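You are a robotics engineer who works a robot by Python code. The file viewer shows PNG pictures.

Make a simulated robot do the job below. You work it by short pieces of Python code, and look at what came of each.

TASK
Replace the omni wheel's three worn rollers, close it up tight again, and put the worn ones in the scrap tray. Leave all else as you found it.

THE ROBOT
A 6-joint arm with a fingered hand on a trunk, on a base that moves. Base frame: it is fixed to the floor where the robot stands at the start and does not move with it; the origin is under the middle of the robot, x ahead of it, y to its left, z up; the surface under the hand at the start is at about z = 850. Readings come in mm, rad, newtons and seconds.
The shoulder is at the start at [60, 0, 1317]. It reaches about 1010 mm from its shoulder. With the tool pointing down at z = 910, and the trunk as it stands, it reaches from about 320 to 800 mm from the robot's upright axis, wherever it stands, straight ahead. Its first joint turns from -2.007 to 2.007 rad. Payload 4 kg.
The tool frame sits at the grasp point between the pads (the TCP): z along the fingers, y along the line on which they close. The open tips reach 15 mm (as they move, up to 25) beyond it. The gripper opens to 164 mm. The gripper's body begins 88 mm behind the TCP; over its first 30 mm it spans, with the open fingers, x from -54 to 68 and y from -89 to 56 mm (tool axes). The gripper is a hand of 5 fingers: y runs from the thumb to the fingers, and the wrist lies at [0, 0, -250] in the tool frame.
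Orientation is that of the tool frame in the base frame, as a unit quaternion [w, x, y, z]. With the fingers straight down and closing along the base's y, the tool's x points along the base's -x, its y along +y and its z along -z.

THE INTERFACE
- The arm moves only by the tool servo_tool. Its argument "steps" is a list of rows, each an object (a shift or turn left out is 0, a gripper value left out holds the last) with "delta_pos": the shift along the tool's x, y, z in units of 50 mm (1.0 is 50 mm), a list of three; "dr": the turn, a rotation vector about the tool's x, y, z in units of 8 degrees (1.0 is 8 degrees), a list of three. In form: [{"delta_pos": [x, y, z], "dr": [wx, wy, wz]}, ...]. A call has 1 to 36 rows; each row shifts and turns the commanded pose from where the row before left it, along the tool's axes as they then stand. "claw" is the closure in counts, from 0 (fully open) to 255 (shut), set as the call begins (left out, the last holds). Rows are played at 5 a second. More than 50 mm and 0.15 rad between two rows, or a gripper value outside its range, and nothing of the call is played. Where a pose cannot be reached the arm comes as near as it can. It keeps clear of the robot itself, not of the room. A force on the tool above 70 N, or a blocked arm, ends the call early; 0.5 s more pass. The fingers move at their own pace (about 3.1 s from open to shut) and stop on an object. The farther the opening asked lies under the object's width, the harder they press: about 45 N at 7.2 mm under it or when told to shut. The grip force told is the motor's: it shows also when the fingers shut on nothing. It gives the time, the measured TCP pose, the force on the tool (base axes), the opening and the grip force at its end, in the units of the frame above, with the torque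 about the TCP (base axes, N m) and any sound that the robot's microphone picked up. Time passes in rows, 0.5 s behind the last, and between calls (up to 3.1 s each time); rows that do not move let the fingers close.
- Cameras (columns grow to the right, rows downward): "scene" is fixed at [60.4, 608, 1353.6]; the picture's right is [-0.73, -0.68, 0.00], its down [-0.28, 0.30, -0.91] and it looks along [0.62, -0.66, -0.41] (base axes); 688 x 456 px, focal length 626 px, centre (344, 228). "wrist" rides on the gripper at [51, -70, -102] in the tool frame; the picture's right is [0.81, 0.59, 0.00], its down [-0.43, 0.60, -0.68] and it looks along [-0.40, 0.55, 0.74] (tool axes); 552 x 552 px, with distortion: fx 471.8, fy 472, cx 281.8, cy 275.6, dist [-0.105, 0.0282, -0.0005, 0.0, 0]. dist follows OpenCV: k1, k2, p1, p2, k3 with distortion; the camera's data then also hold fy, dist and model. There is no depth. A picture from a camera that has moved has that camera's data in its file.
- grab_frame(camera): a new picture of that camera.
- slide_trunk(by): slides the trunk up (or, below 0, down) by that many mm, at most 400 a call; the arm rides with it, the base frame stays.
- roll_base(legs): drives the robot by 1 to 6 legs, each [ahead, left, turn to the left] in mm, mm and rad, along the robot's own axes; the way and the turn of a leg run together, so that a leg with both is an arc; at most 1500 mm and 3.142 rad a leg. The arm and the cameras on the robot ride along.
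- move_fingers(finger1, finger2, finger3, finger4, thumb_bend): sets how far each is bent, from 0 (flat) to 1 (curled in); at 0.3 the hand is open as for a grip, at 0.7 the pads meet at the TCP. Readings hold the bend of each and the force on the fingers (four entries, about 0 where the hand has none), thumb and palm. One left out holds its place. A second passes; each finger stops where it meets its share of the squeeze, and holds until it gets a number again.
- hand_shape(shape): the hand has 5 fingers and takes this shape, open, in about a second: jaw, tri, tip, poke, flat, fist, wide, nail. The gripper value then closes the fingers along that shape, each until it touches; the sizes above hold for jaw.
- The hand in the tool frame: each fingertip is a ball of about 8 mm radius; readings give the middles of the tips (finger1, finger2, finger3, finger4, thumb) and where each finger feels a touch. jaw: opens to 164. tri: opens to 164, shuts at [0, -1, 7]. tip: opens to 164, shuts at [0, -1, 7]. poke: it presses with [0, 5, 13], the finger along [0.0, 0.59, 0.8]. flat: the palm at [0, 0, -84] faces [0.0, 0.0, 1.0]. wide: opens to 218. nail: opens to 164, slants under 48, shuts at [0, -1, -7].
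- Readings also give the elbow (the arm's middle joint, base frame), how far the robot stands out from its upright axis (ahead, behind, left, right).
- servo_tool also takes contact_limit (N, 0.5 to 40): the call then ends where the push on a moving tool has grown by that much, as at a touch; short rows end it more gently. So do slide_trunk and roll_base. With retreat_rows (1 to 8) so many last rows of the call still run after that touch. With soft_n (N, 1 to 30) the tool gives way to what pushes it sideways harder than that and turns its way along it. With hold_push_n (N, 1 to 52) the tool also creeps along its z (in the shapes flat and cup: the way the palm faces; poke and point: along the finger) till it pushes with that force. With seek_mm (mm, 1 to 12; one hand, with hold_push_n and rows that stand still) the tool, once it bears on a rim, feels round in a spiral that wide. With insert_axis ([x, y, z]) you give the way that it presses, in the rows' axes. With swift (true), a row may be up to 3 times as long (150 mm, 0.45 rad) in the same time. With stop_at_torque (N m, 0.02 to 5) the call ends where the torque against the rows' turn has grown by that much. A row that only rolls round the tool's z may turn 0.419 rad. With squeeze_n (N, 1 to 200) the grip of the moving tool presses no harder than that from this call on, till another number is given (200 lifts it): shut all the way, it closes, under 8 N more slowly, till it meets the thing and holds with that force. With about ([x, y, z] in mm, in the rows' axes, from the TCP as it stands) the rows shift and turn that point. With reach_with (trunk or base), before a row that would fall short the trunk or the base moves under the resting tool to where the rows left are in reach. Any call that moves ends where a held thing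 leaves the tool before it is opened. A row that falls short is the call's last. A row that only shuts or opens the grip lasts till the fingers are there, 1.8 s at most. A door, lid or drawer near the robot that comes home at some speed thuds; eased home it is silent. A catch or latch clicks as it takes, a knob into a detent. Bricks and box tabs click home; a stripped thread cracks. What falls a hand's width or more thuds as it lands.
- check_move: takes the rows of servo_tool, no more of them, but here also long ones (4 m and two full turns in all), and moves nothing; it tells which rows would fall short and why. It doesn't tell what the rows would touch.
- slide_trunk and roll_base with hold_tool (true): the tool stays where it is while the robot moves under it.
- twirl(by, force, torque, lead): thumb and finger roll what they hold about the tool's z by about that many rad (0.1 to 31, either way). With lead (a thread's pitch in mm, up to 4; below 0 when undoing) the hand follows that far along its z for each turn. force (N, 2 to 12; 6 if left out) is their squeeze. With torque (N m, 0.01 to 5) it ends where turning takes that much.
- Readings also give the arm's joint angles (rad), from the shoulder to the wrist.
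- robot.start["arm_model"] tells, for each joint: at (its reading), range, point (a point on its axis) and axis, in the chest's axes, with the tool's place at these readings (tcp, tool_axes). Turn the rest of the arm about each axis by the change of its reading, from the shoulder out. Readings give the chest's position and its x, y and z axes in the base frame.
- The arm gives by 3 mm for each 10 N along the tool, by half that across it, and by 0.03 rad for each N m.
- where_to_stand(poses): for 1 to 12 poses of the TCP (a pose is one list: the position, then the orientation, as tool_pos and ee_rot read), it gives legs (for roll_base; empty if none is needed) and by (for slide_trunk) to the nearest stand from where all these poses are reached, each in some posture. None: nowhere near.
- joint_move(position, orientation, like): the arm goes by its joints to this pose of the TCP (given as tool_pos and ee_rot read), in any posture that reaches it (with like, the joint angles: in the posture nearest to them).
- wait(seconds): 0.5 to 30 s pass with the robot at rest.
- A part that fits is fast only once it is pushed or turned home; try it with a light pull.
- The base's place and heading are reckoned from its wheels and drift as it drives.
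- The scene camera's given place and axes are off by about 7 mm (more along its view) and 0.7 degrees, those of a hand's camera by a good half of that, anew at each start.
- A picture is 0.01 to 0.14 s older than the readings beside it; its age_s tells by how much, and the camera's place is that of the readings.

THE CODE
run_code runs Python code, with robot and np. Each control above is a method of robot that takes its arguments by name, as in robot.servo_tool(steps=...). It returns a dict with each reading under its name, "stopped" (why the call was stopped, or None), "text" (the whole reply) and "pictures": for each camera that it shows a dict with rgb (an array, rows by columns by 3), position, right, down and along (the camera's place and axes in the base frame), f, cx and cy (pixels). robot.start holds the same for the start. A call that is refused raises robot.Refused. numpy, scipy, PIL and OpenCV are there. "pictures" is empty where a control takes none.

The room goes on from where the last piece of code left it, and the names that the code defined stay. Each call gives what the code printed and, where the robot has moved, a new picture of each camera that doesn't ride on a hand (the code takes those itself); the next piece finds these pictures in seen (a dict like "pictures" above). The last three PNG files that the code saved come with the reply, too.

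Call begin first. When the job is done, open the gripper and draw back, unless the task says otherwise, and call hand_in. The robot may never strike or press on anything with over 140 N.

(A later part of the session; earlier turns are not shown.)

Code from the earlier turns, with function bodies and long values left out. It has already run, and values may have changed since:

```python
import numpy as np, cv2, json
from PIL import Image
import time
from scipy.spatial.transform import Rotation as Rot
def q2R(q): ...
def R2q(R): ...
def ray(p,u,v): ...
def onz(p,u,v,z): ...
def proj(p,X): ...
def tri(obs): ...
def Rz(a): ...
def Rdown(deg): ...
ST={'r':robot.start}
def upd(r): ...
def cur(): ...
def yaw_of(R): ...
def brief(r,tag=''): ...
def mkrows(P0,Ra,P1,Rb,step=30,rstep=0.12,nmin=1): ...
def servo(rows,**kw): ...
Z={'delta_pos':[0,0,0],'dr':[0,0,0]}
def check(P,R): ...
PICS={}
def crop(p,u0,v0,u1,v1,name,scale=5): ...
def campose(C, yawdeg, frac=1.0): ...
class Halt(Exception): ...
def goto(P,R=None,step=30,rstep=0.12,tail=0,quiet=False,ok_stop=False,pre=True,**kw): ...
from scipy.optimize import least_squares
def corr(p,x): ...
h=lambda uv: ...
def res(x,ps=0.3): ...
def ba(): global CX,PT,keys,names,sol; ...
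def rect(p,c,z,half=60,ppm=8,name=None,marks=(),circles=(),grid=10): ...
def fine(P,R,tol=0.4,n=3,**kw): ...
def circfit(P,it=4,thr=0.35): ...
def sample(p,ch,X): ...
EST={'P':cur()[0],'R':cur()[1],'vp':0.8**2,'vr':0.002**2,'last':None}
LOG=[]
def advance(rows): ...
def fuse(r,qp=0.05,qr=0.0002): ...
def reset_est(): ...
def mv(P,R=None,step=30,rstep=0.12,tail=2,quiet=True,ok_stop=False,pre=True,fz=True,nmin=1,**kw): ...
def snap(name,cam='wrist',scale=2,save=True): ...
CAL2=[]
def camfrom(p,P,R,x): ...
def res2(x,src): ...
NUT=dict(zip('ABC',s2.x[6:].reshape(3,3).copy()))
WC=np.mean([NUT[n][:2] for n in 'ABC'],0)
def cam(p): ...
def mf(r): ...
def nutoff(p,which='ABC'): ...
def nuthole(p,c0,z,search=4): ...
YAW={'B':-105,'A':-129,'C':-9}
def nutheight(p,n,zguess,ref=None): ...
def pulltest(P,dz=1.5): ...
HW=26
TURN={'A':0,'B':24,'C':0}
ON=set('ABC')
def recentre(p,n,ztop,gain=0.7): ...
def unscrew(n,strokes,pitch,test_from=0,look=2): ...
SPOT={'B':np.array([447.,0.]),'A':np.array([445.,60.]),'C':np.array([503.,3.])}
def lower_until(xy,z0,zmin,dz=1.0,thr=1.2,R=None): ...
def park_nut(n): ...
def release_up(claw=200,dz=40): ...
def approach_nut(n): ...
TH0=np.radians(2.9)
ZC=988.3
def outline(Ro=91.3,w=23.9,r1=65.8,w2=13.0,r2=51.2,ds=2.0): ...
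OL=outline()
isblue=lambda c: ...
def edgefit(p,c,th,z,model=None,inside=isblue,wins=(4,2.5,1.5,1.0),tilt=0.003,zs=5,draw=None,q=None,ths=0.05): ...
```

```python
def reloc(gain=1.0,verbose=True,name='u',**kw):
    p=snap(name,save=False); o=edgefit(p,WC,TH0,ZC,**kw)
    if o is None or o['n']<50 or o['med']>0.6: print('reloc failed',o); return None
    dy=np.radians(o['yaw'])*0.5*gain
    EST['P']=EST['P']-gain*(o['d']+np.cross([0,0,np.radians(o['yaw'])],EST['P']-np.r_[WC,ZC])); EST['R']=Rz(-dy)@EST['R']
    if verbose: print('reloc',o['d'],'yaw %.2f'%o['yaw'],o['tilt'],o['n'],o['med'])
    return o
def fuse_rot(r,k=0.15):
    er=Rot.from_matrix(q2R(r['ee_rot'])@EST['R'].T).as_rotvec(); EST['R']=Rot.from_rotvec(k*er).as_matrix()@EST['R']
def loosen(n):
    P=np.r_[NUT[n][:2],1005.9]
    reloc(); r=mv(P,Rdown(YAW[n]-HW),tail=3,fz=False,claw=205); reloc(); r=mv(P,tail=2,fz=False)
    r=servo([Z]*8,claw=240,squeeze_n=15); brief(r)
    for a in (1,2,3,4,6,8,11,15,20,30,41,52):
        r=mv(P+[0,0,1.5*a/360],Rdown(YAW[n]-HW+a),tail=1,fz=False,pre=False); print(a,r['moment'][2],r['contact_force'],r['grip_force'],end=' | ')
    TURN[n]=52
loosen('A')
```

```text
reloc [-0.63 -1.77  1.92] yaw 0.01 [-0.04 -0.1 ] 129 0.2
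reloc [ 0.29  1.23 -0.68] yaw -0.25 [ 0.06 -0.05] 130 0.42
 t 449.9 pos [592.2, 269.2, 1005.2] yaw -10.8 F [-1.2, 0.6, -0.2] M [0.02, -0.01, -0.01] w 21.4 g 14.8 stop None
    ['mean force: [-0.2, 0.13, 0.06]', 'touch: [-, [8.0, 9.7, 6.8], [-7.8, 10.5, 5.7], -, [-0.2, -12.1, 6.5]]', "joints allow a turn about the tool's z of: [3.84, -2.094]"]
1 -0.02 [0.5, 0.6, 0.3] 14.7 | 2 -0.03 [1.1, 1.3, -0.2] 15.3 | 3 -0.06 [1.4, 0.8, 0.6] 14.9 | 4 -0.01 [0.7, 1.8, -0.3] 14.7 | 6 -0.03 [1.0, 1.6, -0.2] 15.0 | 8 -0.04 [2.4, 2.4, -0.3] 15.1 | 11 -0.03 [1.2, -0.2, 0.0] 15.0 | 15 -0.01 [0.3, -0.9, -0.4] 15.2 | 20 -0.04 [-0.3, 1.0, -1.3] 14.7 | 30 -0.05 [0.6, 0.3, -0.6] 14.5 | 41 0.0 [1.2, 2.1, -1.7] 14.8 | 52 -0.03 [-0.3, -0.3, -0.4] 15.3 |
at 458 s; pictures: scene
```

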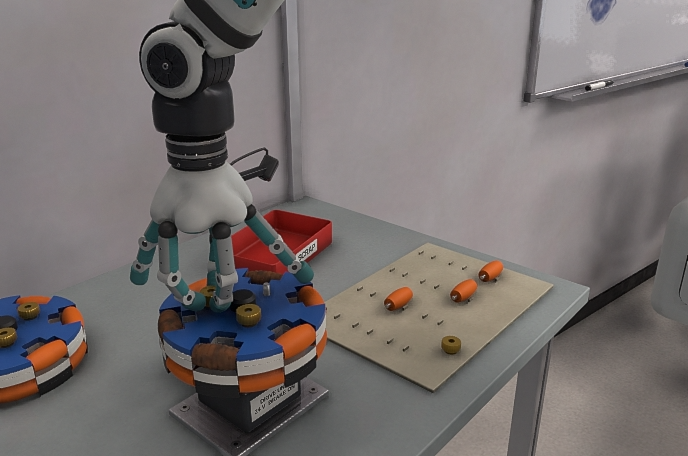

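```python
def unscrew(n,strokes,pitch=1.5,test_from=1290,look=3):
    y0=YAW[n]; zf=lambda:np.r_[NUT[n][:2],1005.9+pitch*TURN[n]/360]
    for s in range(strokes):
        r=servo([Z]*1,claw=207)
        r=mv(zf(),Rdown(y0-HW),rstep=0.16,tail=1,fz=False,pre=False); fuse_rot(r,0.1)
        hh=o=None
        if s%look==0:
            o=reloc(0.7,verbose=False)
            if o: hh=nutheight(PICS['u'],n,NUT[n][2]+pitch*TURN[n]/360+o['d'][2],o['d'][:2]); hh=hh and hh[0]-o['d'][2]-NUT[n][2]
        r=mv(zf(),tail=4,fz=False,pre=False,claw=240,squeeze_n=12)
        w0=r['gripper_width']; TURN[n]+=2*HW; P=zf()
        r=mv(P,Rdown(y0+HW),rstep=0.16,tail=1,fz=False,pre=False); F=r['contact_force']; M=r['moment']
        fz=-9.9
        if TURN[n]>=test_from:
            fz,r=pulltest(P,2.5)
            if fz>-1.5: fz,r=pulltest(P,4)
        print(TURN[n],'F',F,'Mz',M[2],'pull %.1f'%fz,'w',r['gripper_width'],'g',r['grip_force'],*(('up',hh and round(hh,1),o['d']) if o else ()))
        if fz>-1.5:
            print('free'); return True
        if np.linalg.norm(F)>10: raise Halt('force')
        if TURN[n]>=test_from: r=mv(P,tail=0,fz=False,pre=False)
    return False
t0=time.time()
free=unscrew('A',32); print(time.time()-t0,ST['r']['time'])
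snap('a1');
```

```text
104 F [0.4, -0.1, 0.5] Mz -0.07 pull -9.9 w 21.2 g 8.8 up 0.6 [-0.06 -0.06 -0.15]
156 F [2.1, 0.0, 0.7] Mz -0.06 pull -9.9 w 20.9 g 12.1
208 F [0.8, 1.3, -1.0] Mz 0.0 pull -9.9 w 21.4 g 10.2
260 F [0.5, -0.4, 0.6] Mz 0.0 pull -9.9 w 22.1 g 12.8 up 1.1 [-0.62 -0.37  2.01]
312 F [1.6, 0.8, -0.3] Mz -0.01 pull -9.9 w 22.6 g 12.1
364 F [2.2, -1.1, 0.2] Mz 0.01 pull -9.9 w 21.3 g 11.8
416 F [-0.4, -1.8, 0.2] Mz -0.04 pull -9.9 w 23.5 g 11.7 up 1.5 [0.81 0.93 0.59]
468 F [2.1, 2.0, -0.5] Mz -0.06 pull -9.9 w 23.4 g 11.6
520 F [0.2, -3.4, 0.7] Mz -0.02 pull -9.9 w 22.3 g 12.1
572 F [-0.7, -2.8, -0.1] Mz -0.03 pull -9.9 w 21.3 g 11.9 up 2.2 [0.49 0.26 0.99]
624 F [-0.8, -1.5, 1.4] Mz -0.05 pull -9.9 w 20.2 g 12.0
676 F [-1.1, -1.6, 0.9] Mz 0.01 pull -9.9 w 21.1 g 12.4
728 F [0.2, -2.0, 0.9] Mz -0.03 pull -9.9 w 21.9 g 12.4 up 2.8 [ 0.11 -0.    0.36]
780 F [-1.6, -0.5, 1.1] Mz -0.03 pull -9.9 w 20.3 g 12.2
832 F [-1.4, -1.4, -0.1] Mz -0.03 pull -9.9 w 21.7 g 11.8
884 F [-1.1, -2.8, -1.1] Mz -0.02 pull -9.9 w 21.0 g 11.6 up 3.2 [ 0.13 -0.12  1.  ]
936 F [1.8, 0.0, 0.5] Mz -0.05 pull -9.9 w 20.2 g 8.4
988 F [-0.7, -2.2, 0.6] Mz -0.02 pull -9.9 w 19.9 g 11.7
1040 F [-0.4, -1.5, 0.0] Mz -0.02 pull -9.9 w 20.4 g 11.9 up 3.7 [-0.45 -0.83  1.35]
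1092 F [0.6, -1.6, 1.0] Mz -0.02 pull -9.9 w 21.2 g 12.1
1144 F [-0.6, -2.4, -0.2] Mz 0.0 pull -9.9 w 21.0 g 9.0
1196 F [-1.8, -2.4, 0.0] Mz -0.01 pull -9.9 w 21.8 g 12.0 up 4.2 [0.38 0.79 0.93]
1248 F [0.6, 1.2, 0.2] Mz -0.04 pull -9.9 w 22.3 g 8.0
1300 F [0.9, 0.6, -1.1] Mz -0.03 pull -4.3 w 21.2 g 11.7
1352 F [-0.8, 0.4, -0.5] Mz -0.05 pull -3.5 w 20.1 g 11.6 up 4.6 [-0.28 -0.18  1.16]
1404 F [-1.5, -2.2, -0.1] Mz -0.02 pull -4.0 w 20.8 g 12.6
1456 F [0.1, -0.1, -0.7] Mz -0.02 pull -3.7 w 21.6 g 12.0
1508 F [1.3, 0.0, 0.6] Mz 0.01 pull -0.2 w 20.6 g 12.1 up 5.1 [-0.34 -0.22  0.88]
free
371.26922965049744 661.3
at 661 s; pictures: scene, a1.png
```

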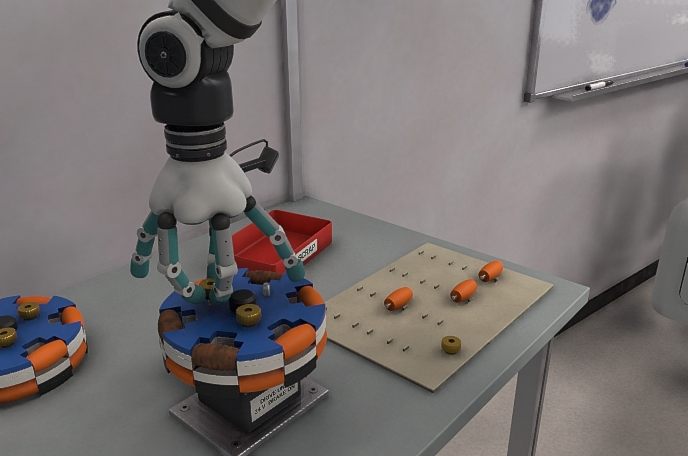

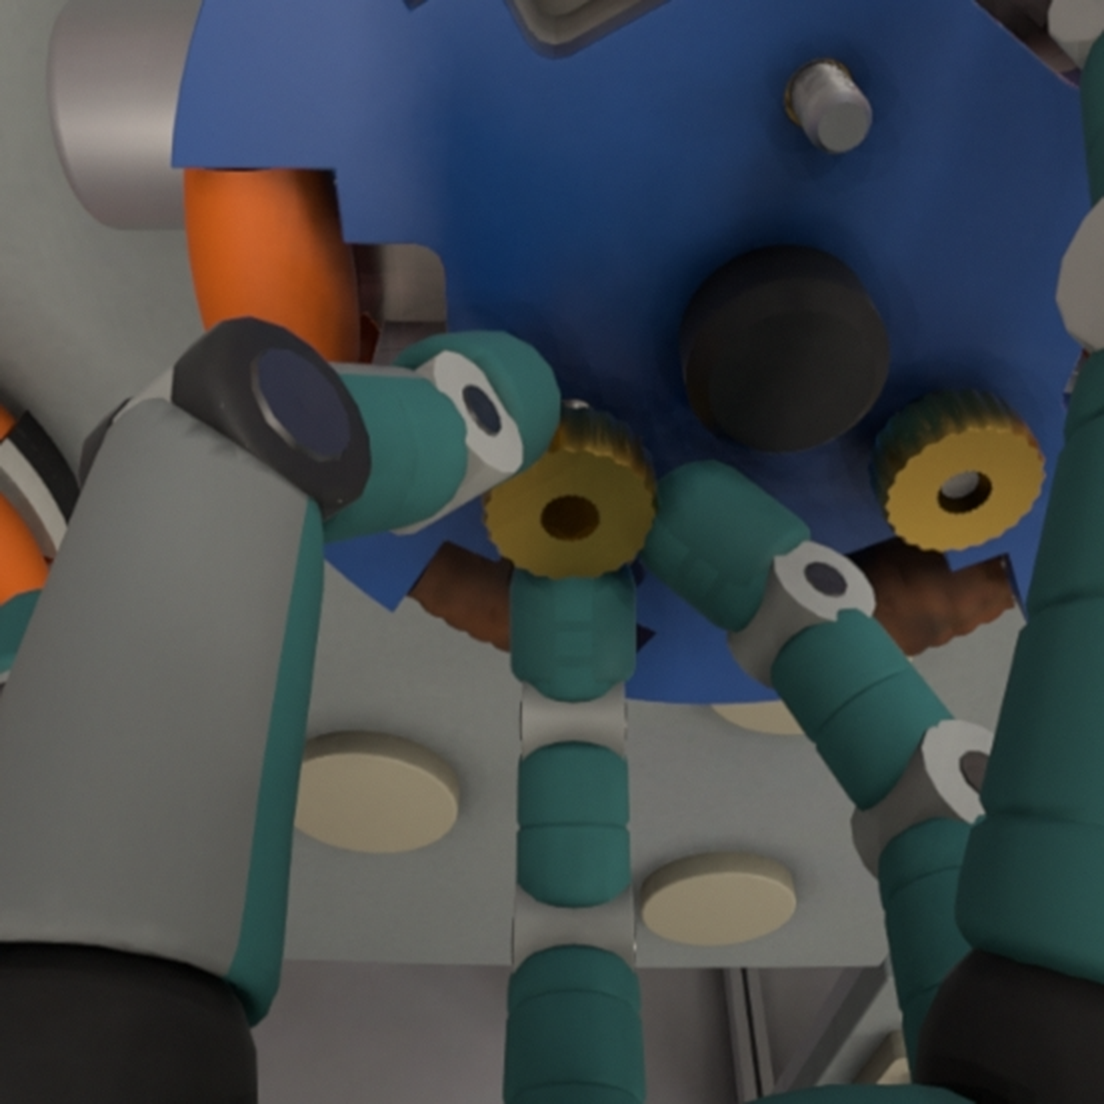

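```python
def servo(rows,**kw):
    r=upd(robot.servo_tool(steps=rows,**kw)); EST['P'][2]-=0.09; return r
def lift_nut(n):
    P=EST['P'].copy()
    r=mv(P+[0,0,10],step=2,tail=2,fz=False,contact_limit=5); brief(r)
    r=mv(P+[0,0,50],step=8,tail=2); ON.discard(n)
def approach_nut(n):
    r=mv(np.r_[EST['P'][:2],1060],step=30)
    r=mv(np.r_[NUT[n][:2],1060],Rdown(YAW[n]),step=30,claw=195)
    for z in (1040,1020,1005.9):
        r=mv(np.r_[NUT[n][:2],z],step=6,tail=3,fz=False); fuse_rot(r)
        reloc(); print(z,r['tool_pos'],mf(r))
        if np.linalg.norm(mf(r))>2.5: raise Halt('contact')
lift_nut('A'); z=park_nut('A'); assert z
release_up(); snap('a2')
approach_nut('C'); snap('a1');
```

```text
t 663.0 pos [591.1, 271.5, 1025.6] yaw 40.7 F [-0.2, -0.3, -0.9] M [0.01, -0.01, 0.01] w 20.6 g 11.1 stop None
    ['mean force: [0.05, 0.4, -0.37]', 'touch: [-, [8.4, 9.8, 5.5], [-8.2, 9.8, 6.4], -, [0.1, -12.7, 6.0]]', "joints allow a turn about the tool's z of: [4.712, -1.047]"]
touch at z 872.0 [ 0.   -0.56  0.97] [445.3, 60.8, 874.3]
reloc [ 0.57  0.1  -0.65] yaw 0.24 [-0.   -0.08] 230 0.48
1040 [529.5, 266.7, 1041.9] [-0.11 -0.01  0.37]
reloc [-0.29  0.06 -0.36] yaw 0.07 [-0.04 -0.14] 224 0.36
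1020 [529.2, 266.9, 1020.9] [0.3  0.25 0.19]
reloc [-0.11  0.27  0.26] yaw 0.05 [-0.04 -0.07] 208 0.33
1005.9 [528.1, 266.5, 1006.4] [-0.1   0.12 -0.07]
at 691 s; pictures: scene, a2.png, a1.png
```

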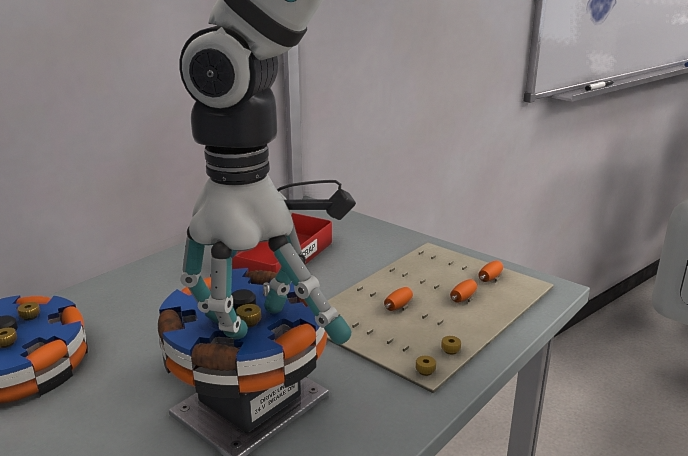

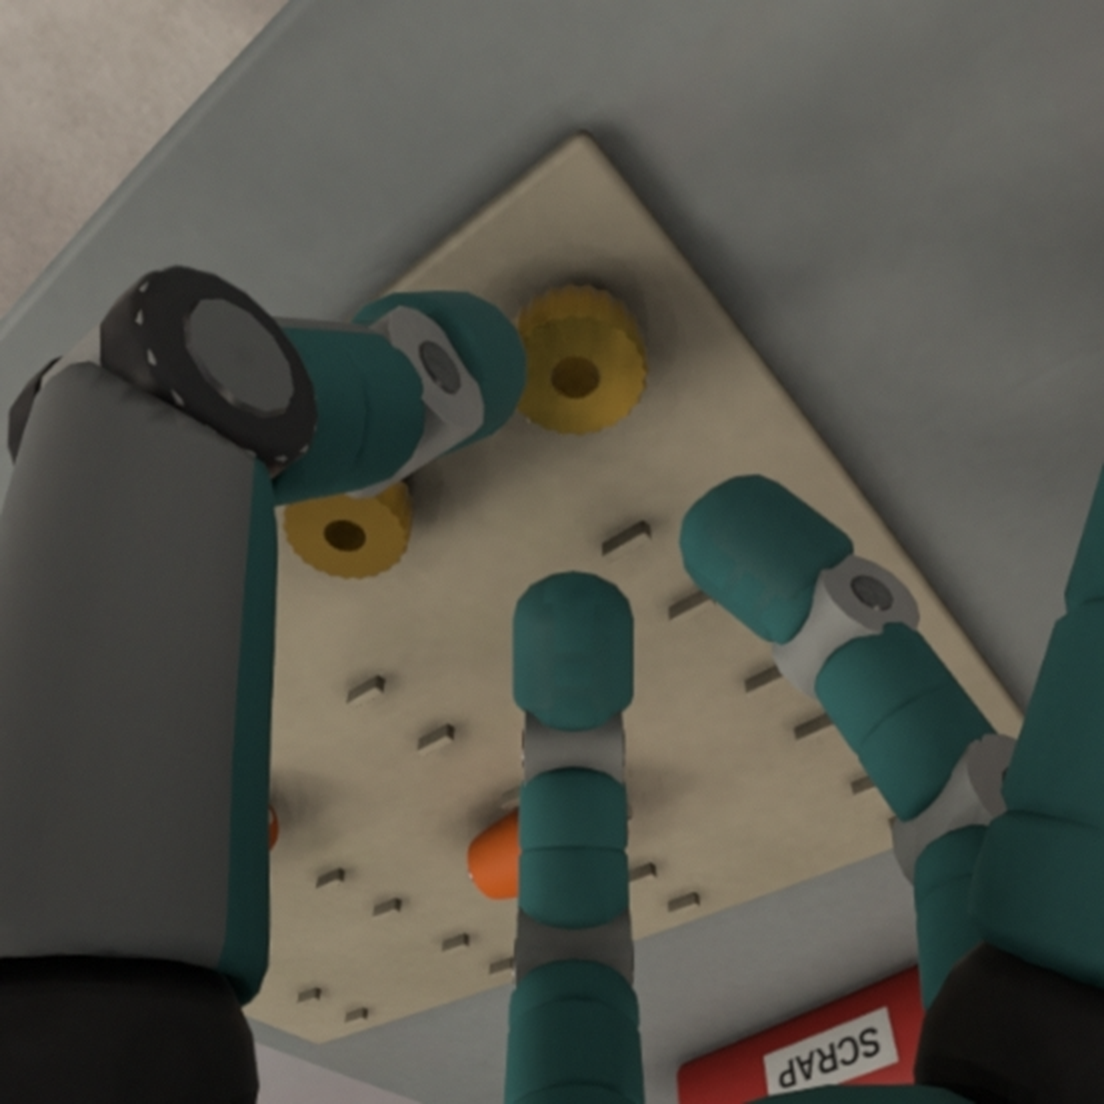

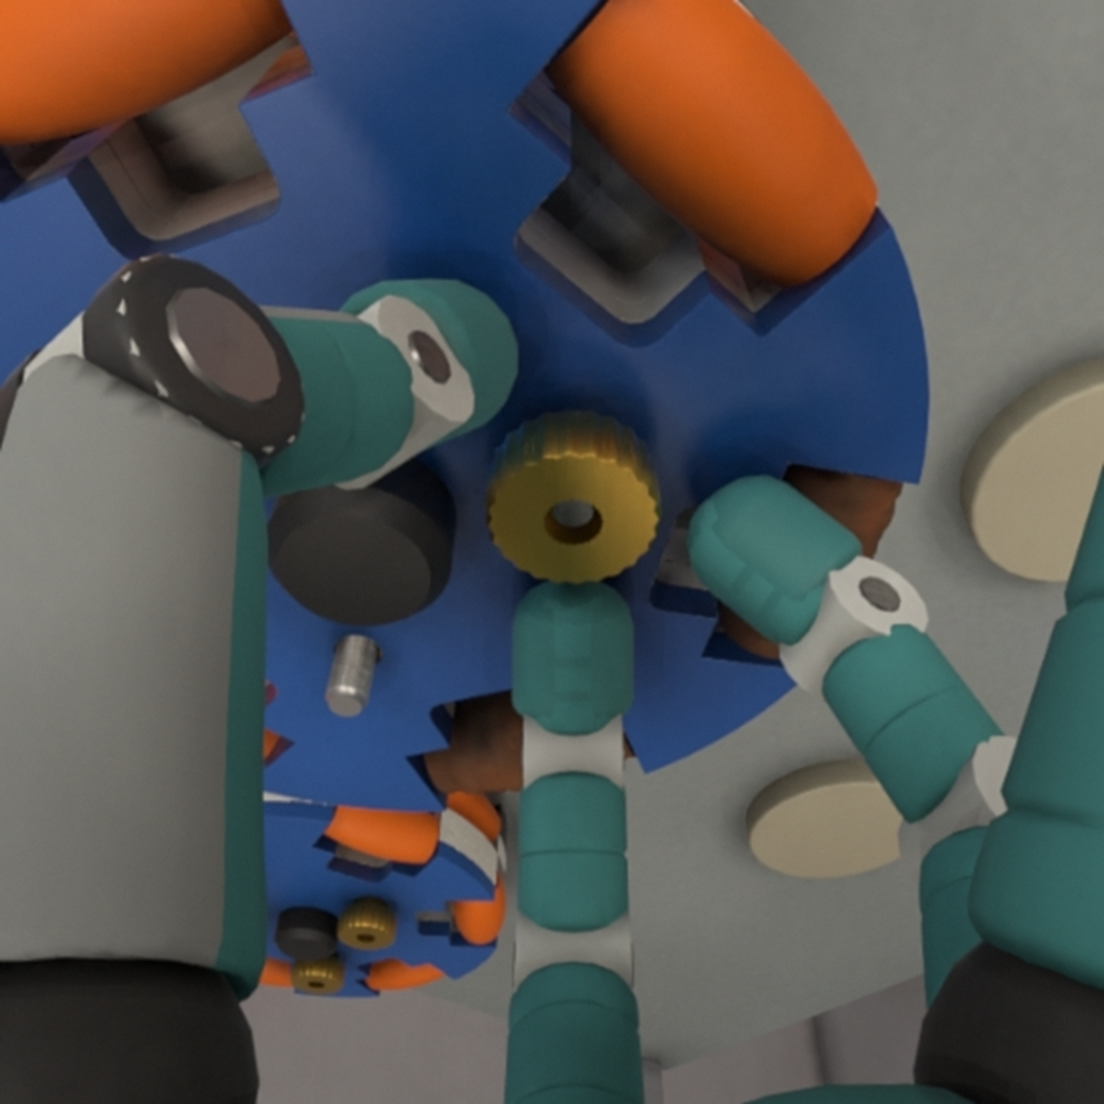

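```python
t0=time.time()
loosen('C'); print()
free=unscrew('C',32,pitch=1.25,test_from=1390); print(time.time()-t0,ST['r']['time'])
snap('a1');
```

```text
reloc [0.   0.   0.01] yaw 0.02 [-0.04 -0.07] 209 0.36
reloc [-0.77 -0.25 -0.59] yaw -0.19 [-0.02  0.03] 179 0.26
 t 695.3 pos [530.2, 267.4, 1005.3] yaw -34.9 F [0.7, 2.0, 0.1] M [0.01, -0.04, -0.05] w 21.2 g 14.9 stop None
    ['mean force: [0.57, 1.57, 0.07]', 'touch: [-, [7.2, 10.5, 6.7], [-8.0, 10.7, 6.4], -, [-0.3, -12.5, 5.8]]', "joints allow a turn about the tool's z of: [3.316, -2.443]"]
1 0.0 [1.8, 1.8, -0.3] 15.4 | 2 -0.03 [1.5, 2.3, -0.5] 14.6 | 3 -0.02 [1.7, 1.6, 0.0] 15.3 | 4 -0.01 [1.8, 1.6, -0.6] 15.4 | 6 -0.04 [0.8, -0.5, -1.7] 14.6 | 8 -0.04 [1.4, 0.4, -1.2] 14.9 | 11 -0.02 [0.6, 2.0, -0.3] 14.9 | 15 -0.05 [-1.0, 2.4, 0.6] 15.3 | 20 -0.02 [-1.6, 1.0, 0.1] 10.1 | 30 -0.04 [-0.1, 0.7, -0.5] 10.1 | 41 -0.02 [-1.2, 3.3, -0.3] 15.1 | 52 -0.04 [-1.6, 0.1, 0.0] 10.6 | 
104 F [0.9, -1.2, 1.5] Mz -0.06 pull -9.9 w 19.7 g 8.7 up 0.9 [-0.2  -0.55 -1.29]
156 F [1.9, -0.4, 1.0] Mz -0.03 pull -9.9 w 21.6 g 12.4
208 F [-1.5, -1.9, -0.7] Mz -0.03 pull -9.9 w 22.6 g 12.1
260 F [-0.7, -0.7, 0.9] Mz -0.01 pull -9.9 w 20.9 g 8.3 up 1.4 [0.15 0.16 0.44]
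312 F [-0.4, -0.2, -0.4] Mz -0.03 pull -9.9 w 21.1 g 8.2
364 F [-0.2, -1.7, -0.5] Mz 0.02 pull -9.9 w 20.8 g 11.3
416 F [1.4, 0.1, 0.1] Mz -0.01 pull -9.9 w 23.3 g 11.9 up 1.7 [ 0.12 -0.38 -0.09]
468 F [1.4, -2.1, -0.2] Mz 0.01 pull -9.9 w 22.1 g 12.4
520 F [1.7, -1.8, -0.3] Mz -0.03 pull -9.9 w 20.6 g 11.8
572 F [2.4, -2.4, -0.4] Mz -0.04 pull -9.9 w 20.3 g 11.6 up 2.5 [-0.06  0.49  0.48]
624 F [1.1, -0.2, 0.7] Mz -0.01 pull -9.9 w 21.7 g 12.3
676 F [-0.2, -1.0, 0.3] Mz -0.04 pull -9.9 w 21.0 g 8.0
728 F [2.1, -0.2, 0.0] Mz -0.05 pull -9.9 w 20.5 g 8.6 up 2.8 [-0.08  0.13  0.34]
780 F [2.5, 0.8, 0.5] Mz -0.01 pull -9.9 w 21.3 g 11.6
832 F [0.2, -1.0, -0.3] Mz -0.01 pull -9.9 w 19.6 g 10.5
884 F [1.8, 0.4, 0.5] Mz -0.07 pull -9.9 w 20.0 g 11.8 up 3.6 [-0.86 -0.59  0.47]
936 F [-0.2, -0.7, -0.8] Mz -0.03 pull -9.9 w 20.6 g 12.6
988 F [1.9, -0.1, 0.5] Mz -0.04 pull -9.9 w 19.8 g 12.3
1040 F [0.5, -1.8, 0.2] Mz -0.01 pull -9.9 w 21.0 g 12.0 up 3.9 [1.1  1.27 0.72]
1092 F [-1.1, -1.4, -0.2] Mz -0.01 pull -9.9 w 21.7 g 12.1
1144 F [0.1, -0.1, -1.0] Mz -0.03 pull -9.9 w 19.9 g 8.5
1196 F [0.1, -0.2, -0.2] Mz -0.01 pull -9.9 w 20.6 g 11.5 up 4.4 [ 0.16 -0.19 -0.71]
1248 F [0.9, -0.5, 0.2] Mz -0.01 pull -9.9 w 22.5 g 12.5
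1300 F [-0.1, -0.7, 0.6] Mz 0.0 pull -9.9 w 20.1 g 12.1
1352 F [-1.7, 1.1, 0.1] Mz -0.05 pull -9.9 w 20.3 g 12.5 up 5.0 [0.68 0.1  0.85]
1404 F [1.2, 1.1, 0.4] Mz -0.03 pull -4.5 w 21.2 g 12.0
1456 F [-1.4, 2.2, 0.4] Mz -0.03 pull -3.3 w 21.1 g 12.1
1508 F [-1.2, -1.1, 0.6] Mz -0.04 pull -5.5 w 20.3 g 11.9 up 5.6 [-0.23 -0.07 -1.03]
1560 F [0.4, 0.1, 0.1] Mz -0.02 pull -0.6 w 22.6 g 12.0
free
372.92871952056885 908.0
at 908 s; pictures: scene, a1.png
```

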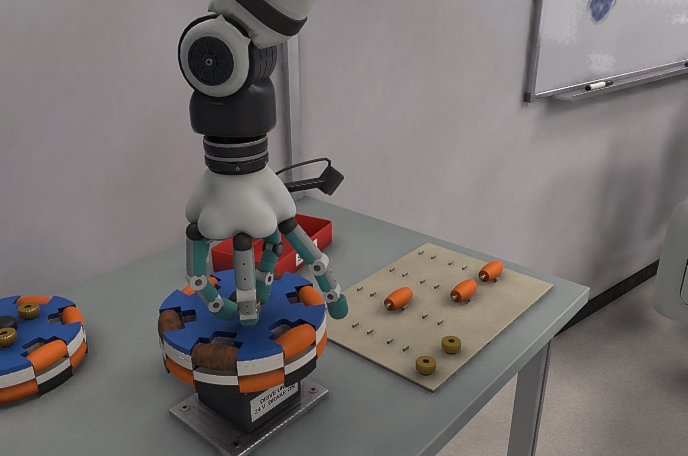

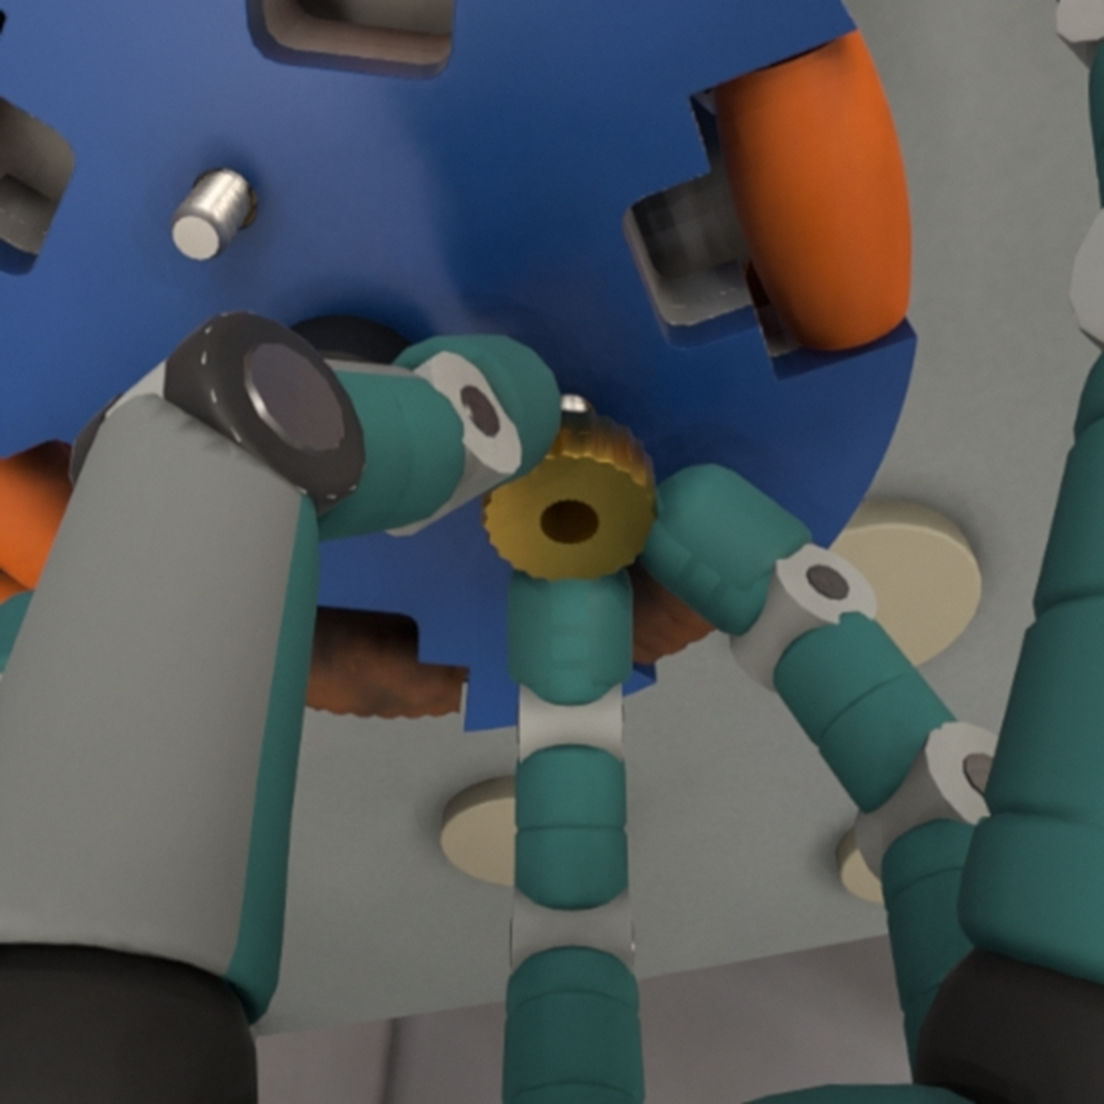

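```python
SPOT['C']=np.array([507.,4.])
lift_nut('C'); z=park_nut('C'); assert z
release_up(claw=203); snap('a2')
r=mv(np.r_[EST['P'][:2],1060]); r=mv([WC[0]+15,WC[1]-30,1035],Rdown(-140),claw=120,tail=3)
reloc(); p=snap('a1'); rect(p,WC,ZC,50,10,'a3',circles=[(WC,14.5)]);
```

```text
t 909.8 pos [529.4, 266.8, 1025.9] yaw 16.9 F [0.4, 0.5, -0.8] M [-0.03, -0.02, 0.01] w 22.8 g 11.9 stop None
    ['mean force: [0.49, -0.42, -0.75]', 'touch: [-, [8.8, 9.9, 5.5], [-7.4, 9.8, 5.8], -, [0.4, -11.8, 6.5]]', "joints allow a turn about the tool's z of: [4.363, -1.571]"]
touch at z 872.0 [-0.3  -0.26  0.87] [507.4, 4.9, 873.2]
reloc [-0.15 -0.33 -1.43] yaw 0.10 [-0.14 -0.15] 210 0.4
at 933 s; pictures: scene, a2.png, a1.png, a3.png
```

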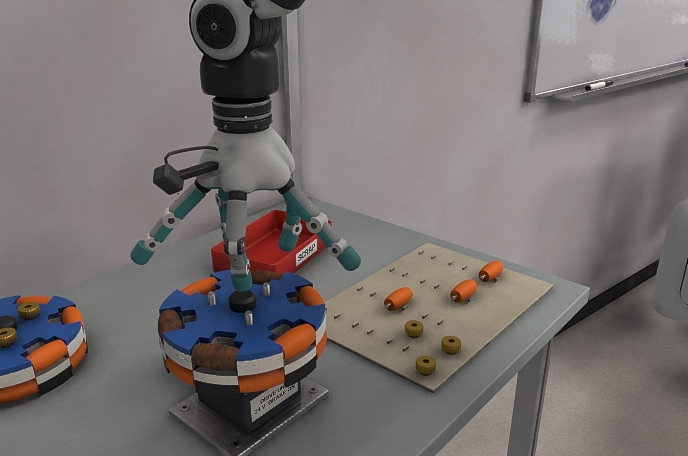

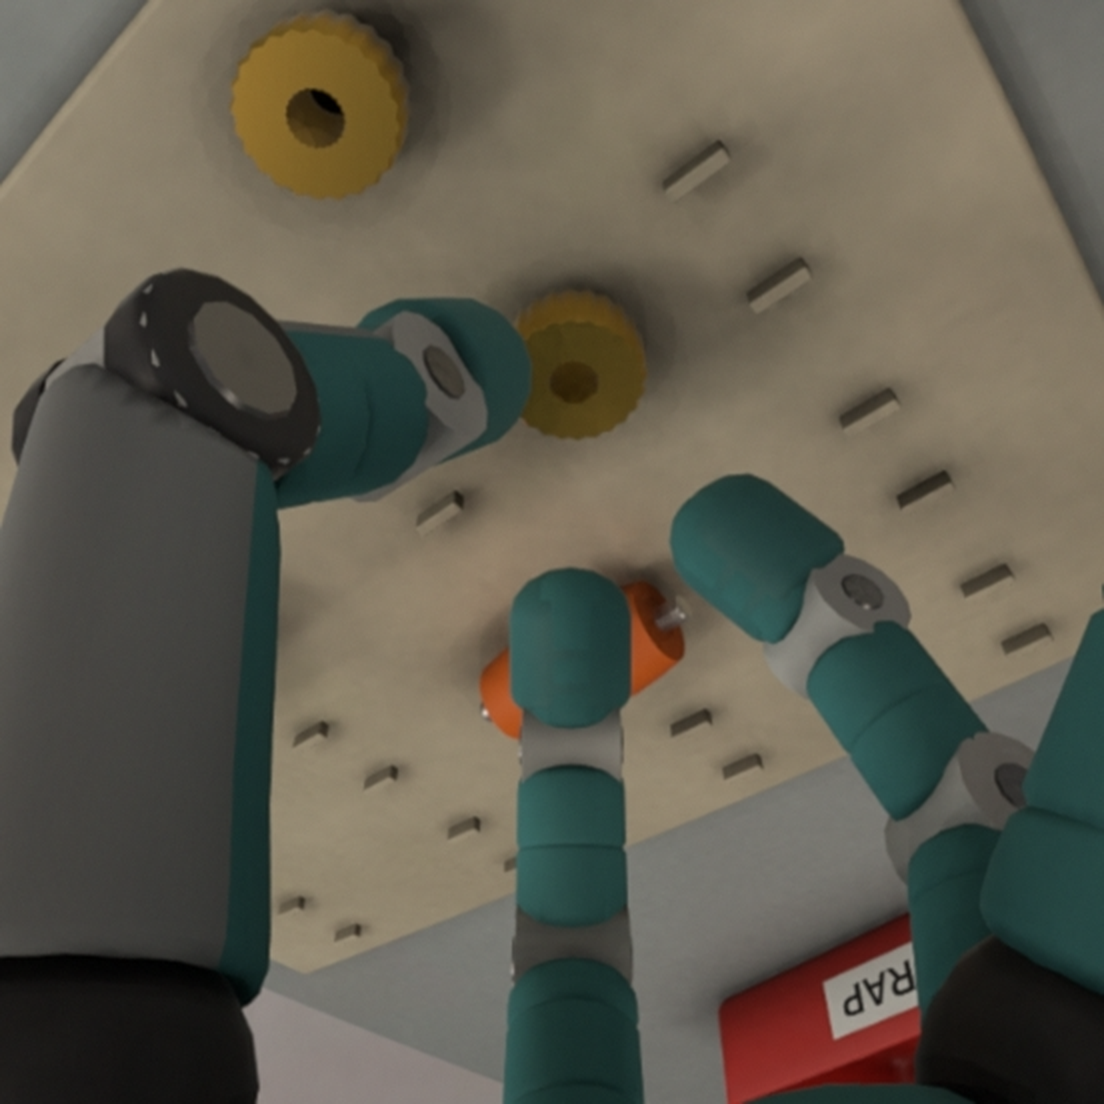

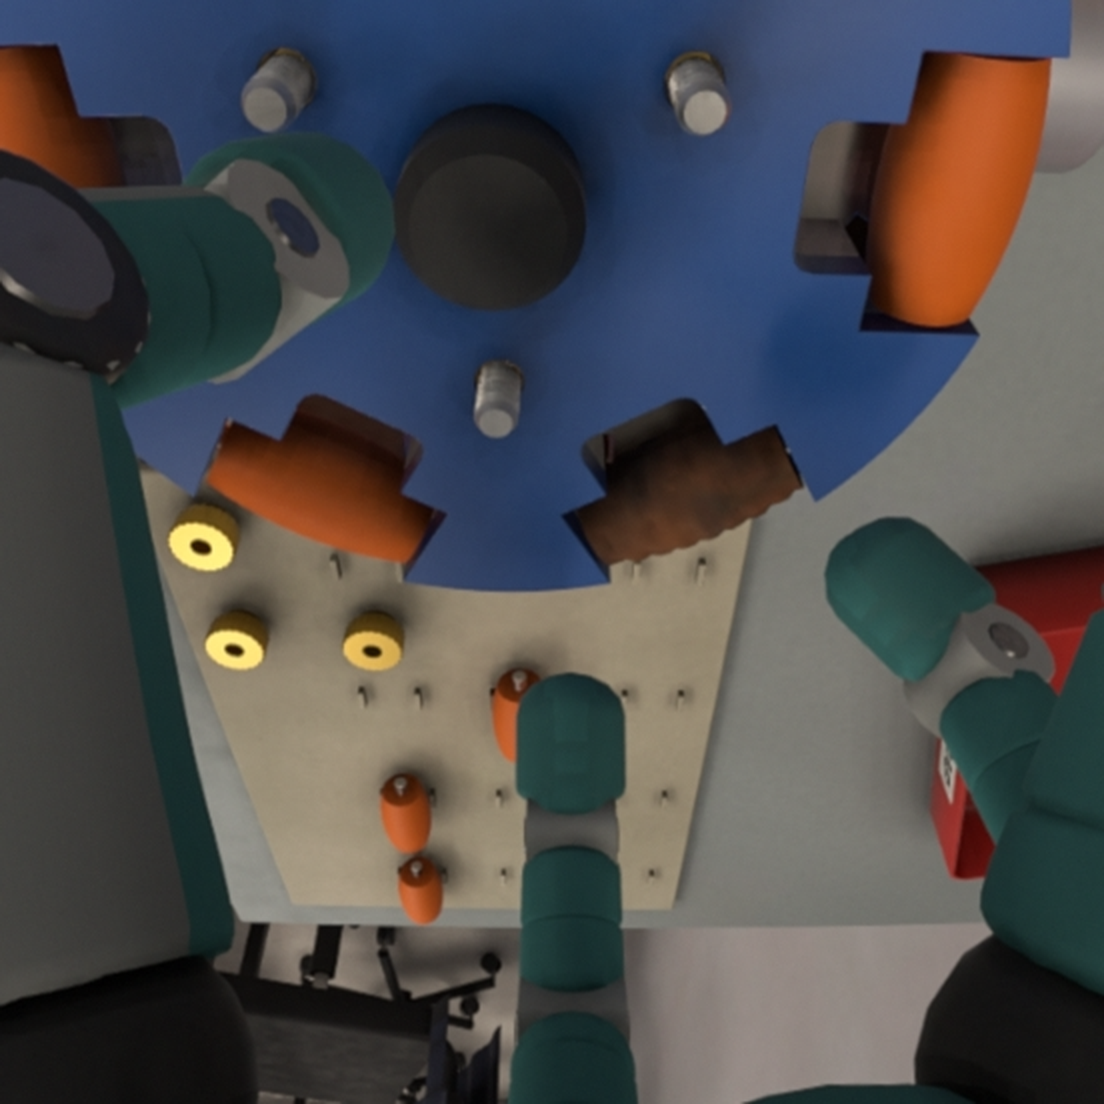

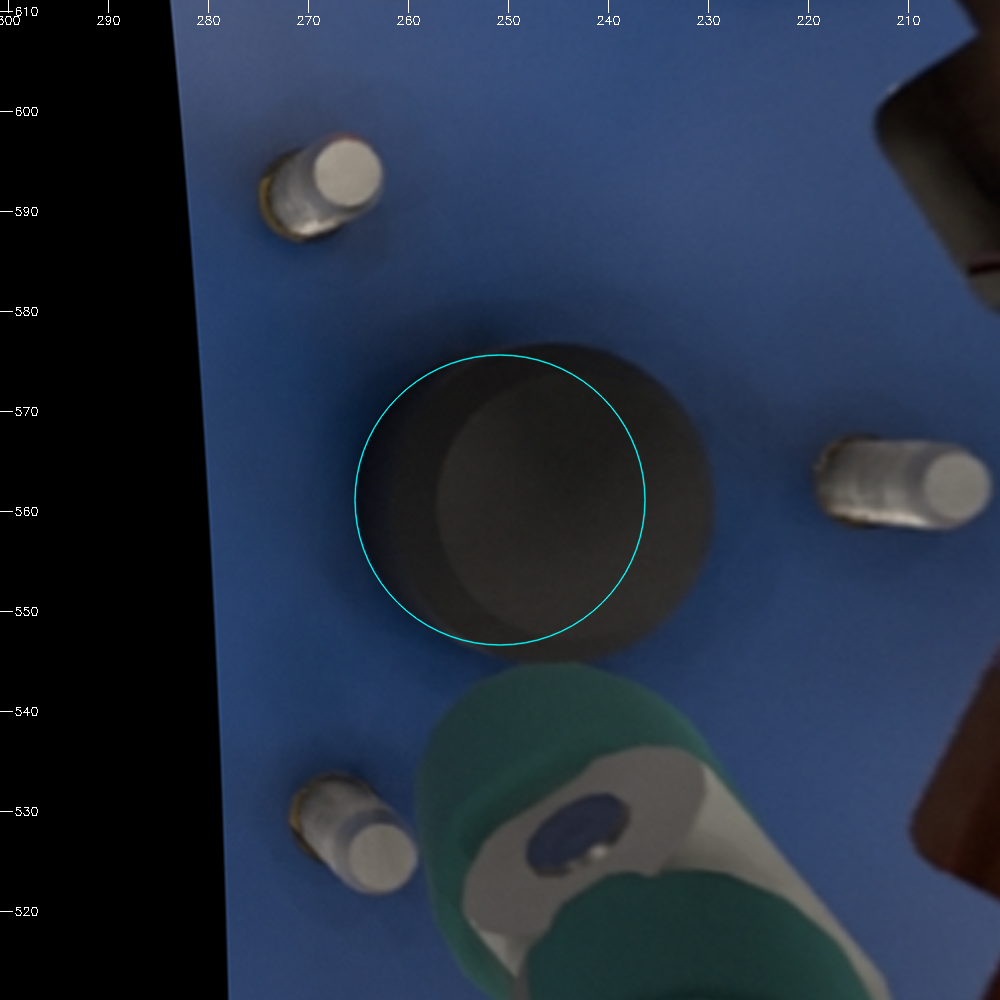

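```python
KYAW=-57
r=mv([WC[0],WC[1],1040],Rdown(KYAW),claw=190,tail=4); reloc()
r=mv([WC[0],WC[1],1018],step=6,tail=3,fz=False); fuse_rot(r); reloc(); print(mf(r))
r=mv([WC[0],WC[1],1005.5],step=4,tail=3,fz=False); fuse_rot(r); reloc(); print(mf(r))
r=mv([WC[0],WC[1],1003.4],step=4,tail=3,fz=False); print(mf(r))
r=servo([Z]*8,claw=235,squeeze_n=20); brief(r); print(r['fingertips'])
snap('k0')
for dz in (1,2,3,4):
    r=mv([WC[0],WC[1],1003.4+dz],tail=4,fz=False); print(dz,mf(r),r['moment'],r['gripper_width'],r['grip_force'])
    if mf(r)[2]<-7: break
p=snap('a1'); print(edgefit(p,WC,TH0,ZC+2,tilt=0.03))
p=snap('a3','scene',save=False); crop(p,150,230,340,400,'a3',6);
```

```text
reloc [ 0.14  0.87 -0.05] yaw -0.10 [ 0.02 -0.17] 223 0.54
reloc [ 1.11  0.47 -0.37] yaw -0.02 [-0.01 -0.27] 207 0.45
[ 0.03 -0.02 -0.34]
reloc [-1.17 -0.29  0.24] yaw -0.02 [-0.05 -0.25] 196 0.45
[ 0.33  0.22 -0.23]
[-0.04  0.2   0.33]
 t 942.7 pos [561.3, 251.8, 1003.5] yaw -56.9 F [0.9, 0.3, 0.7] M [0.0, 0.02, -0.04] w 25.1 g 20.0 stop None
    ['mean force: [0.18, 0.05, 0.74]', 'touch: [-, [8.7, 11.7, 7.0], [-7.2, 12.3, 6.3], -, [-0.8, -15.1, 6.0]]', "joints allow a turn about the tool's z of: [3.142, -2.793]"]
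[[96.3, -30.7, 2.4], [12.2, 17.4, 6.5], [-12.6, 15.9, 5.9], [-93.7, -30.8, 2.9], [-0.5, -20.4, 6.5]]
1 [-0.73 -1.32 -3.33] [0.02, 0.04, 0.03] 25.1 20.2
2 [-0.18 -2.58 -1.28] [-0.02, 0.0, 0.02] 24.9 19.6
3 [ 0.47 -0.95 -0.33] [0.0, -0.03, -0.01] 24.9 19.6
4 [ 2.25 -1.46 -1.26] [-0.01, -0.04, -0.03] 24.9 20.4
{'d': array([-0.23,  0.03, -1.74]), 'yaw': np.float64(-0.05618872250008686), 'tilt': array([-0.18, -0.25]), 'n': 205, 'med': 0.44}
at 947 s; pictures: scene, k0.png, a1.png, a3.png
```

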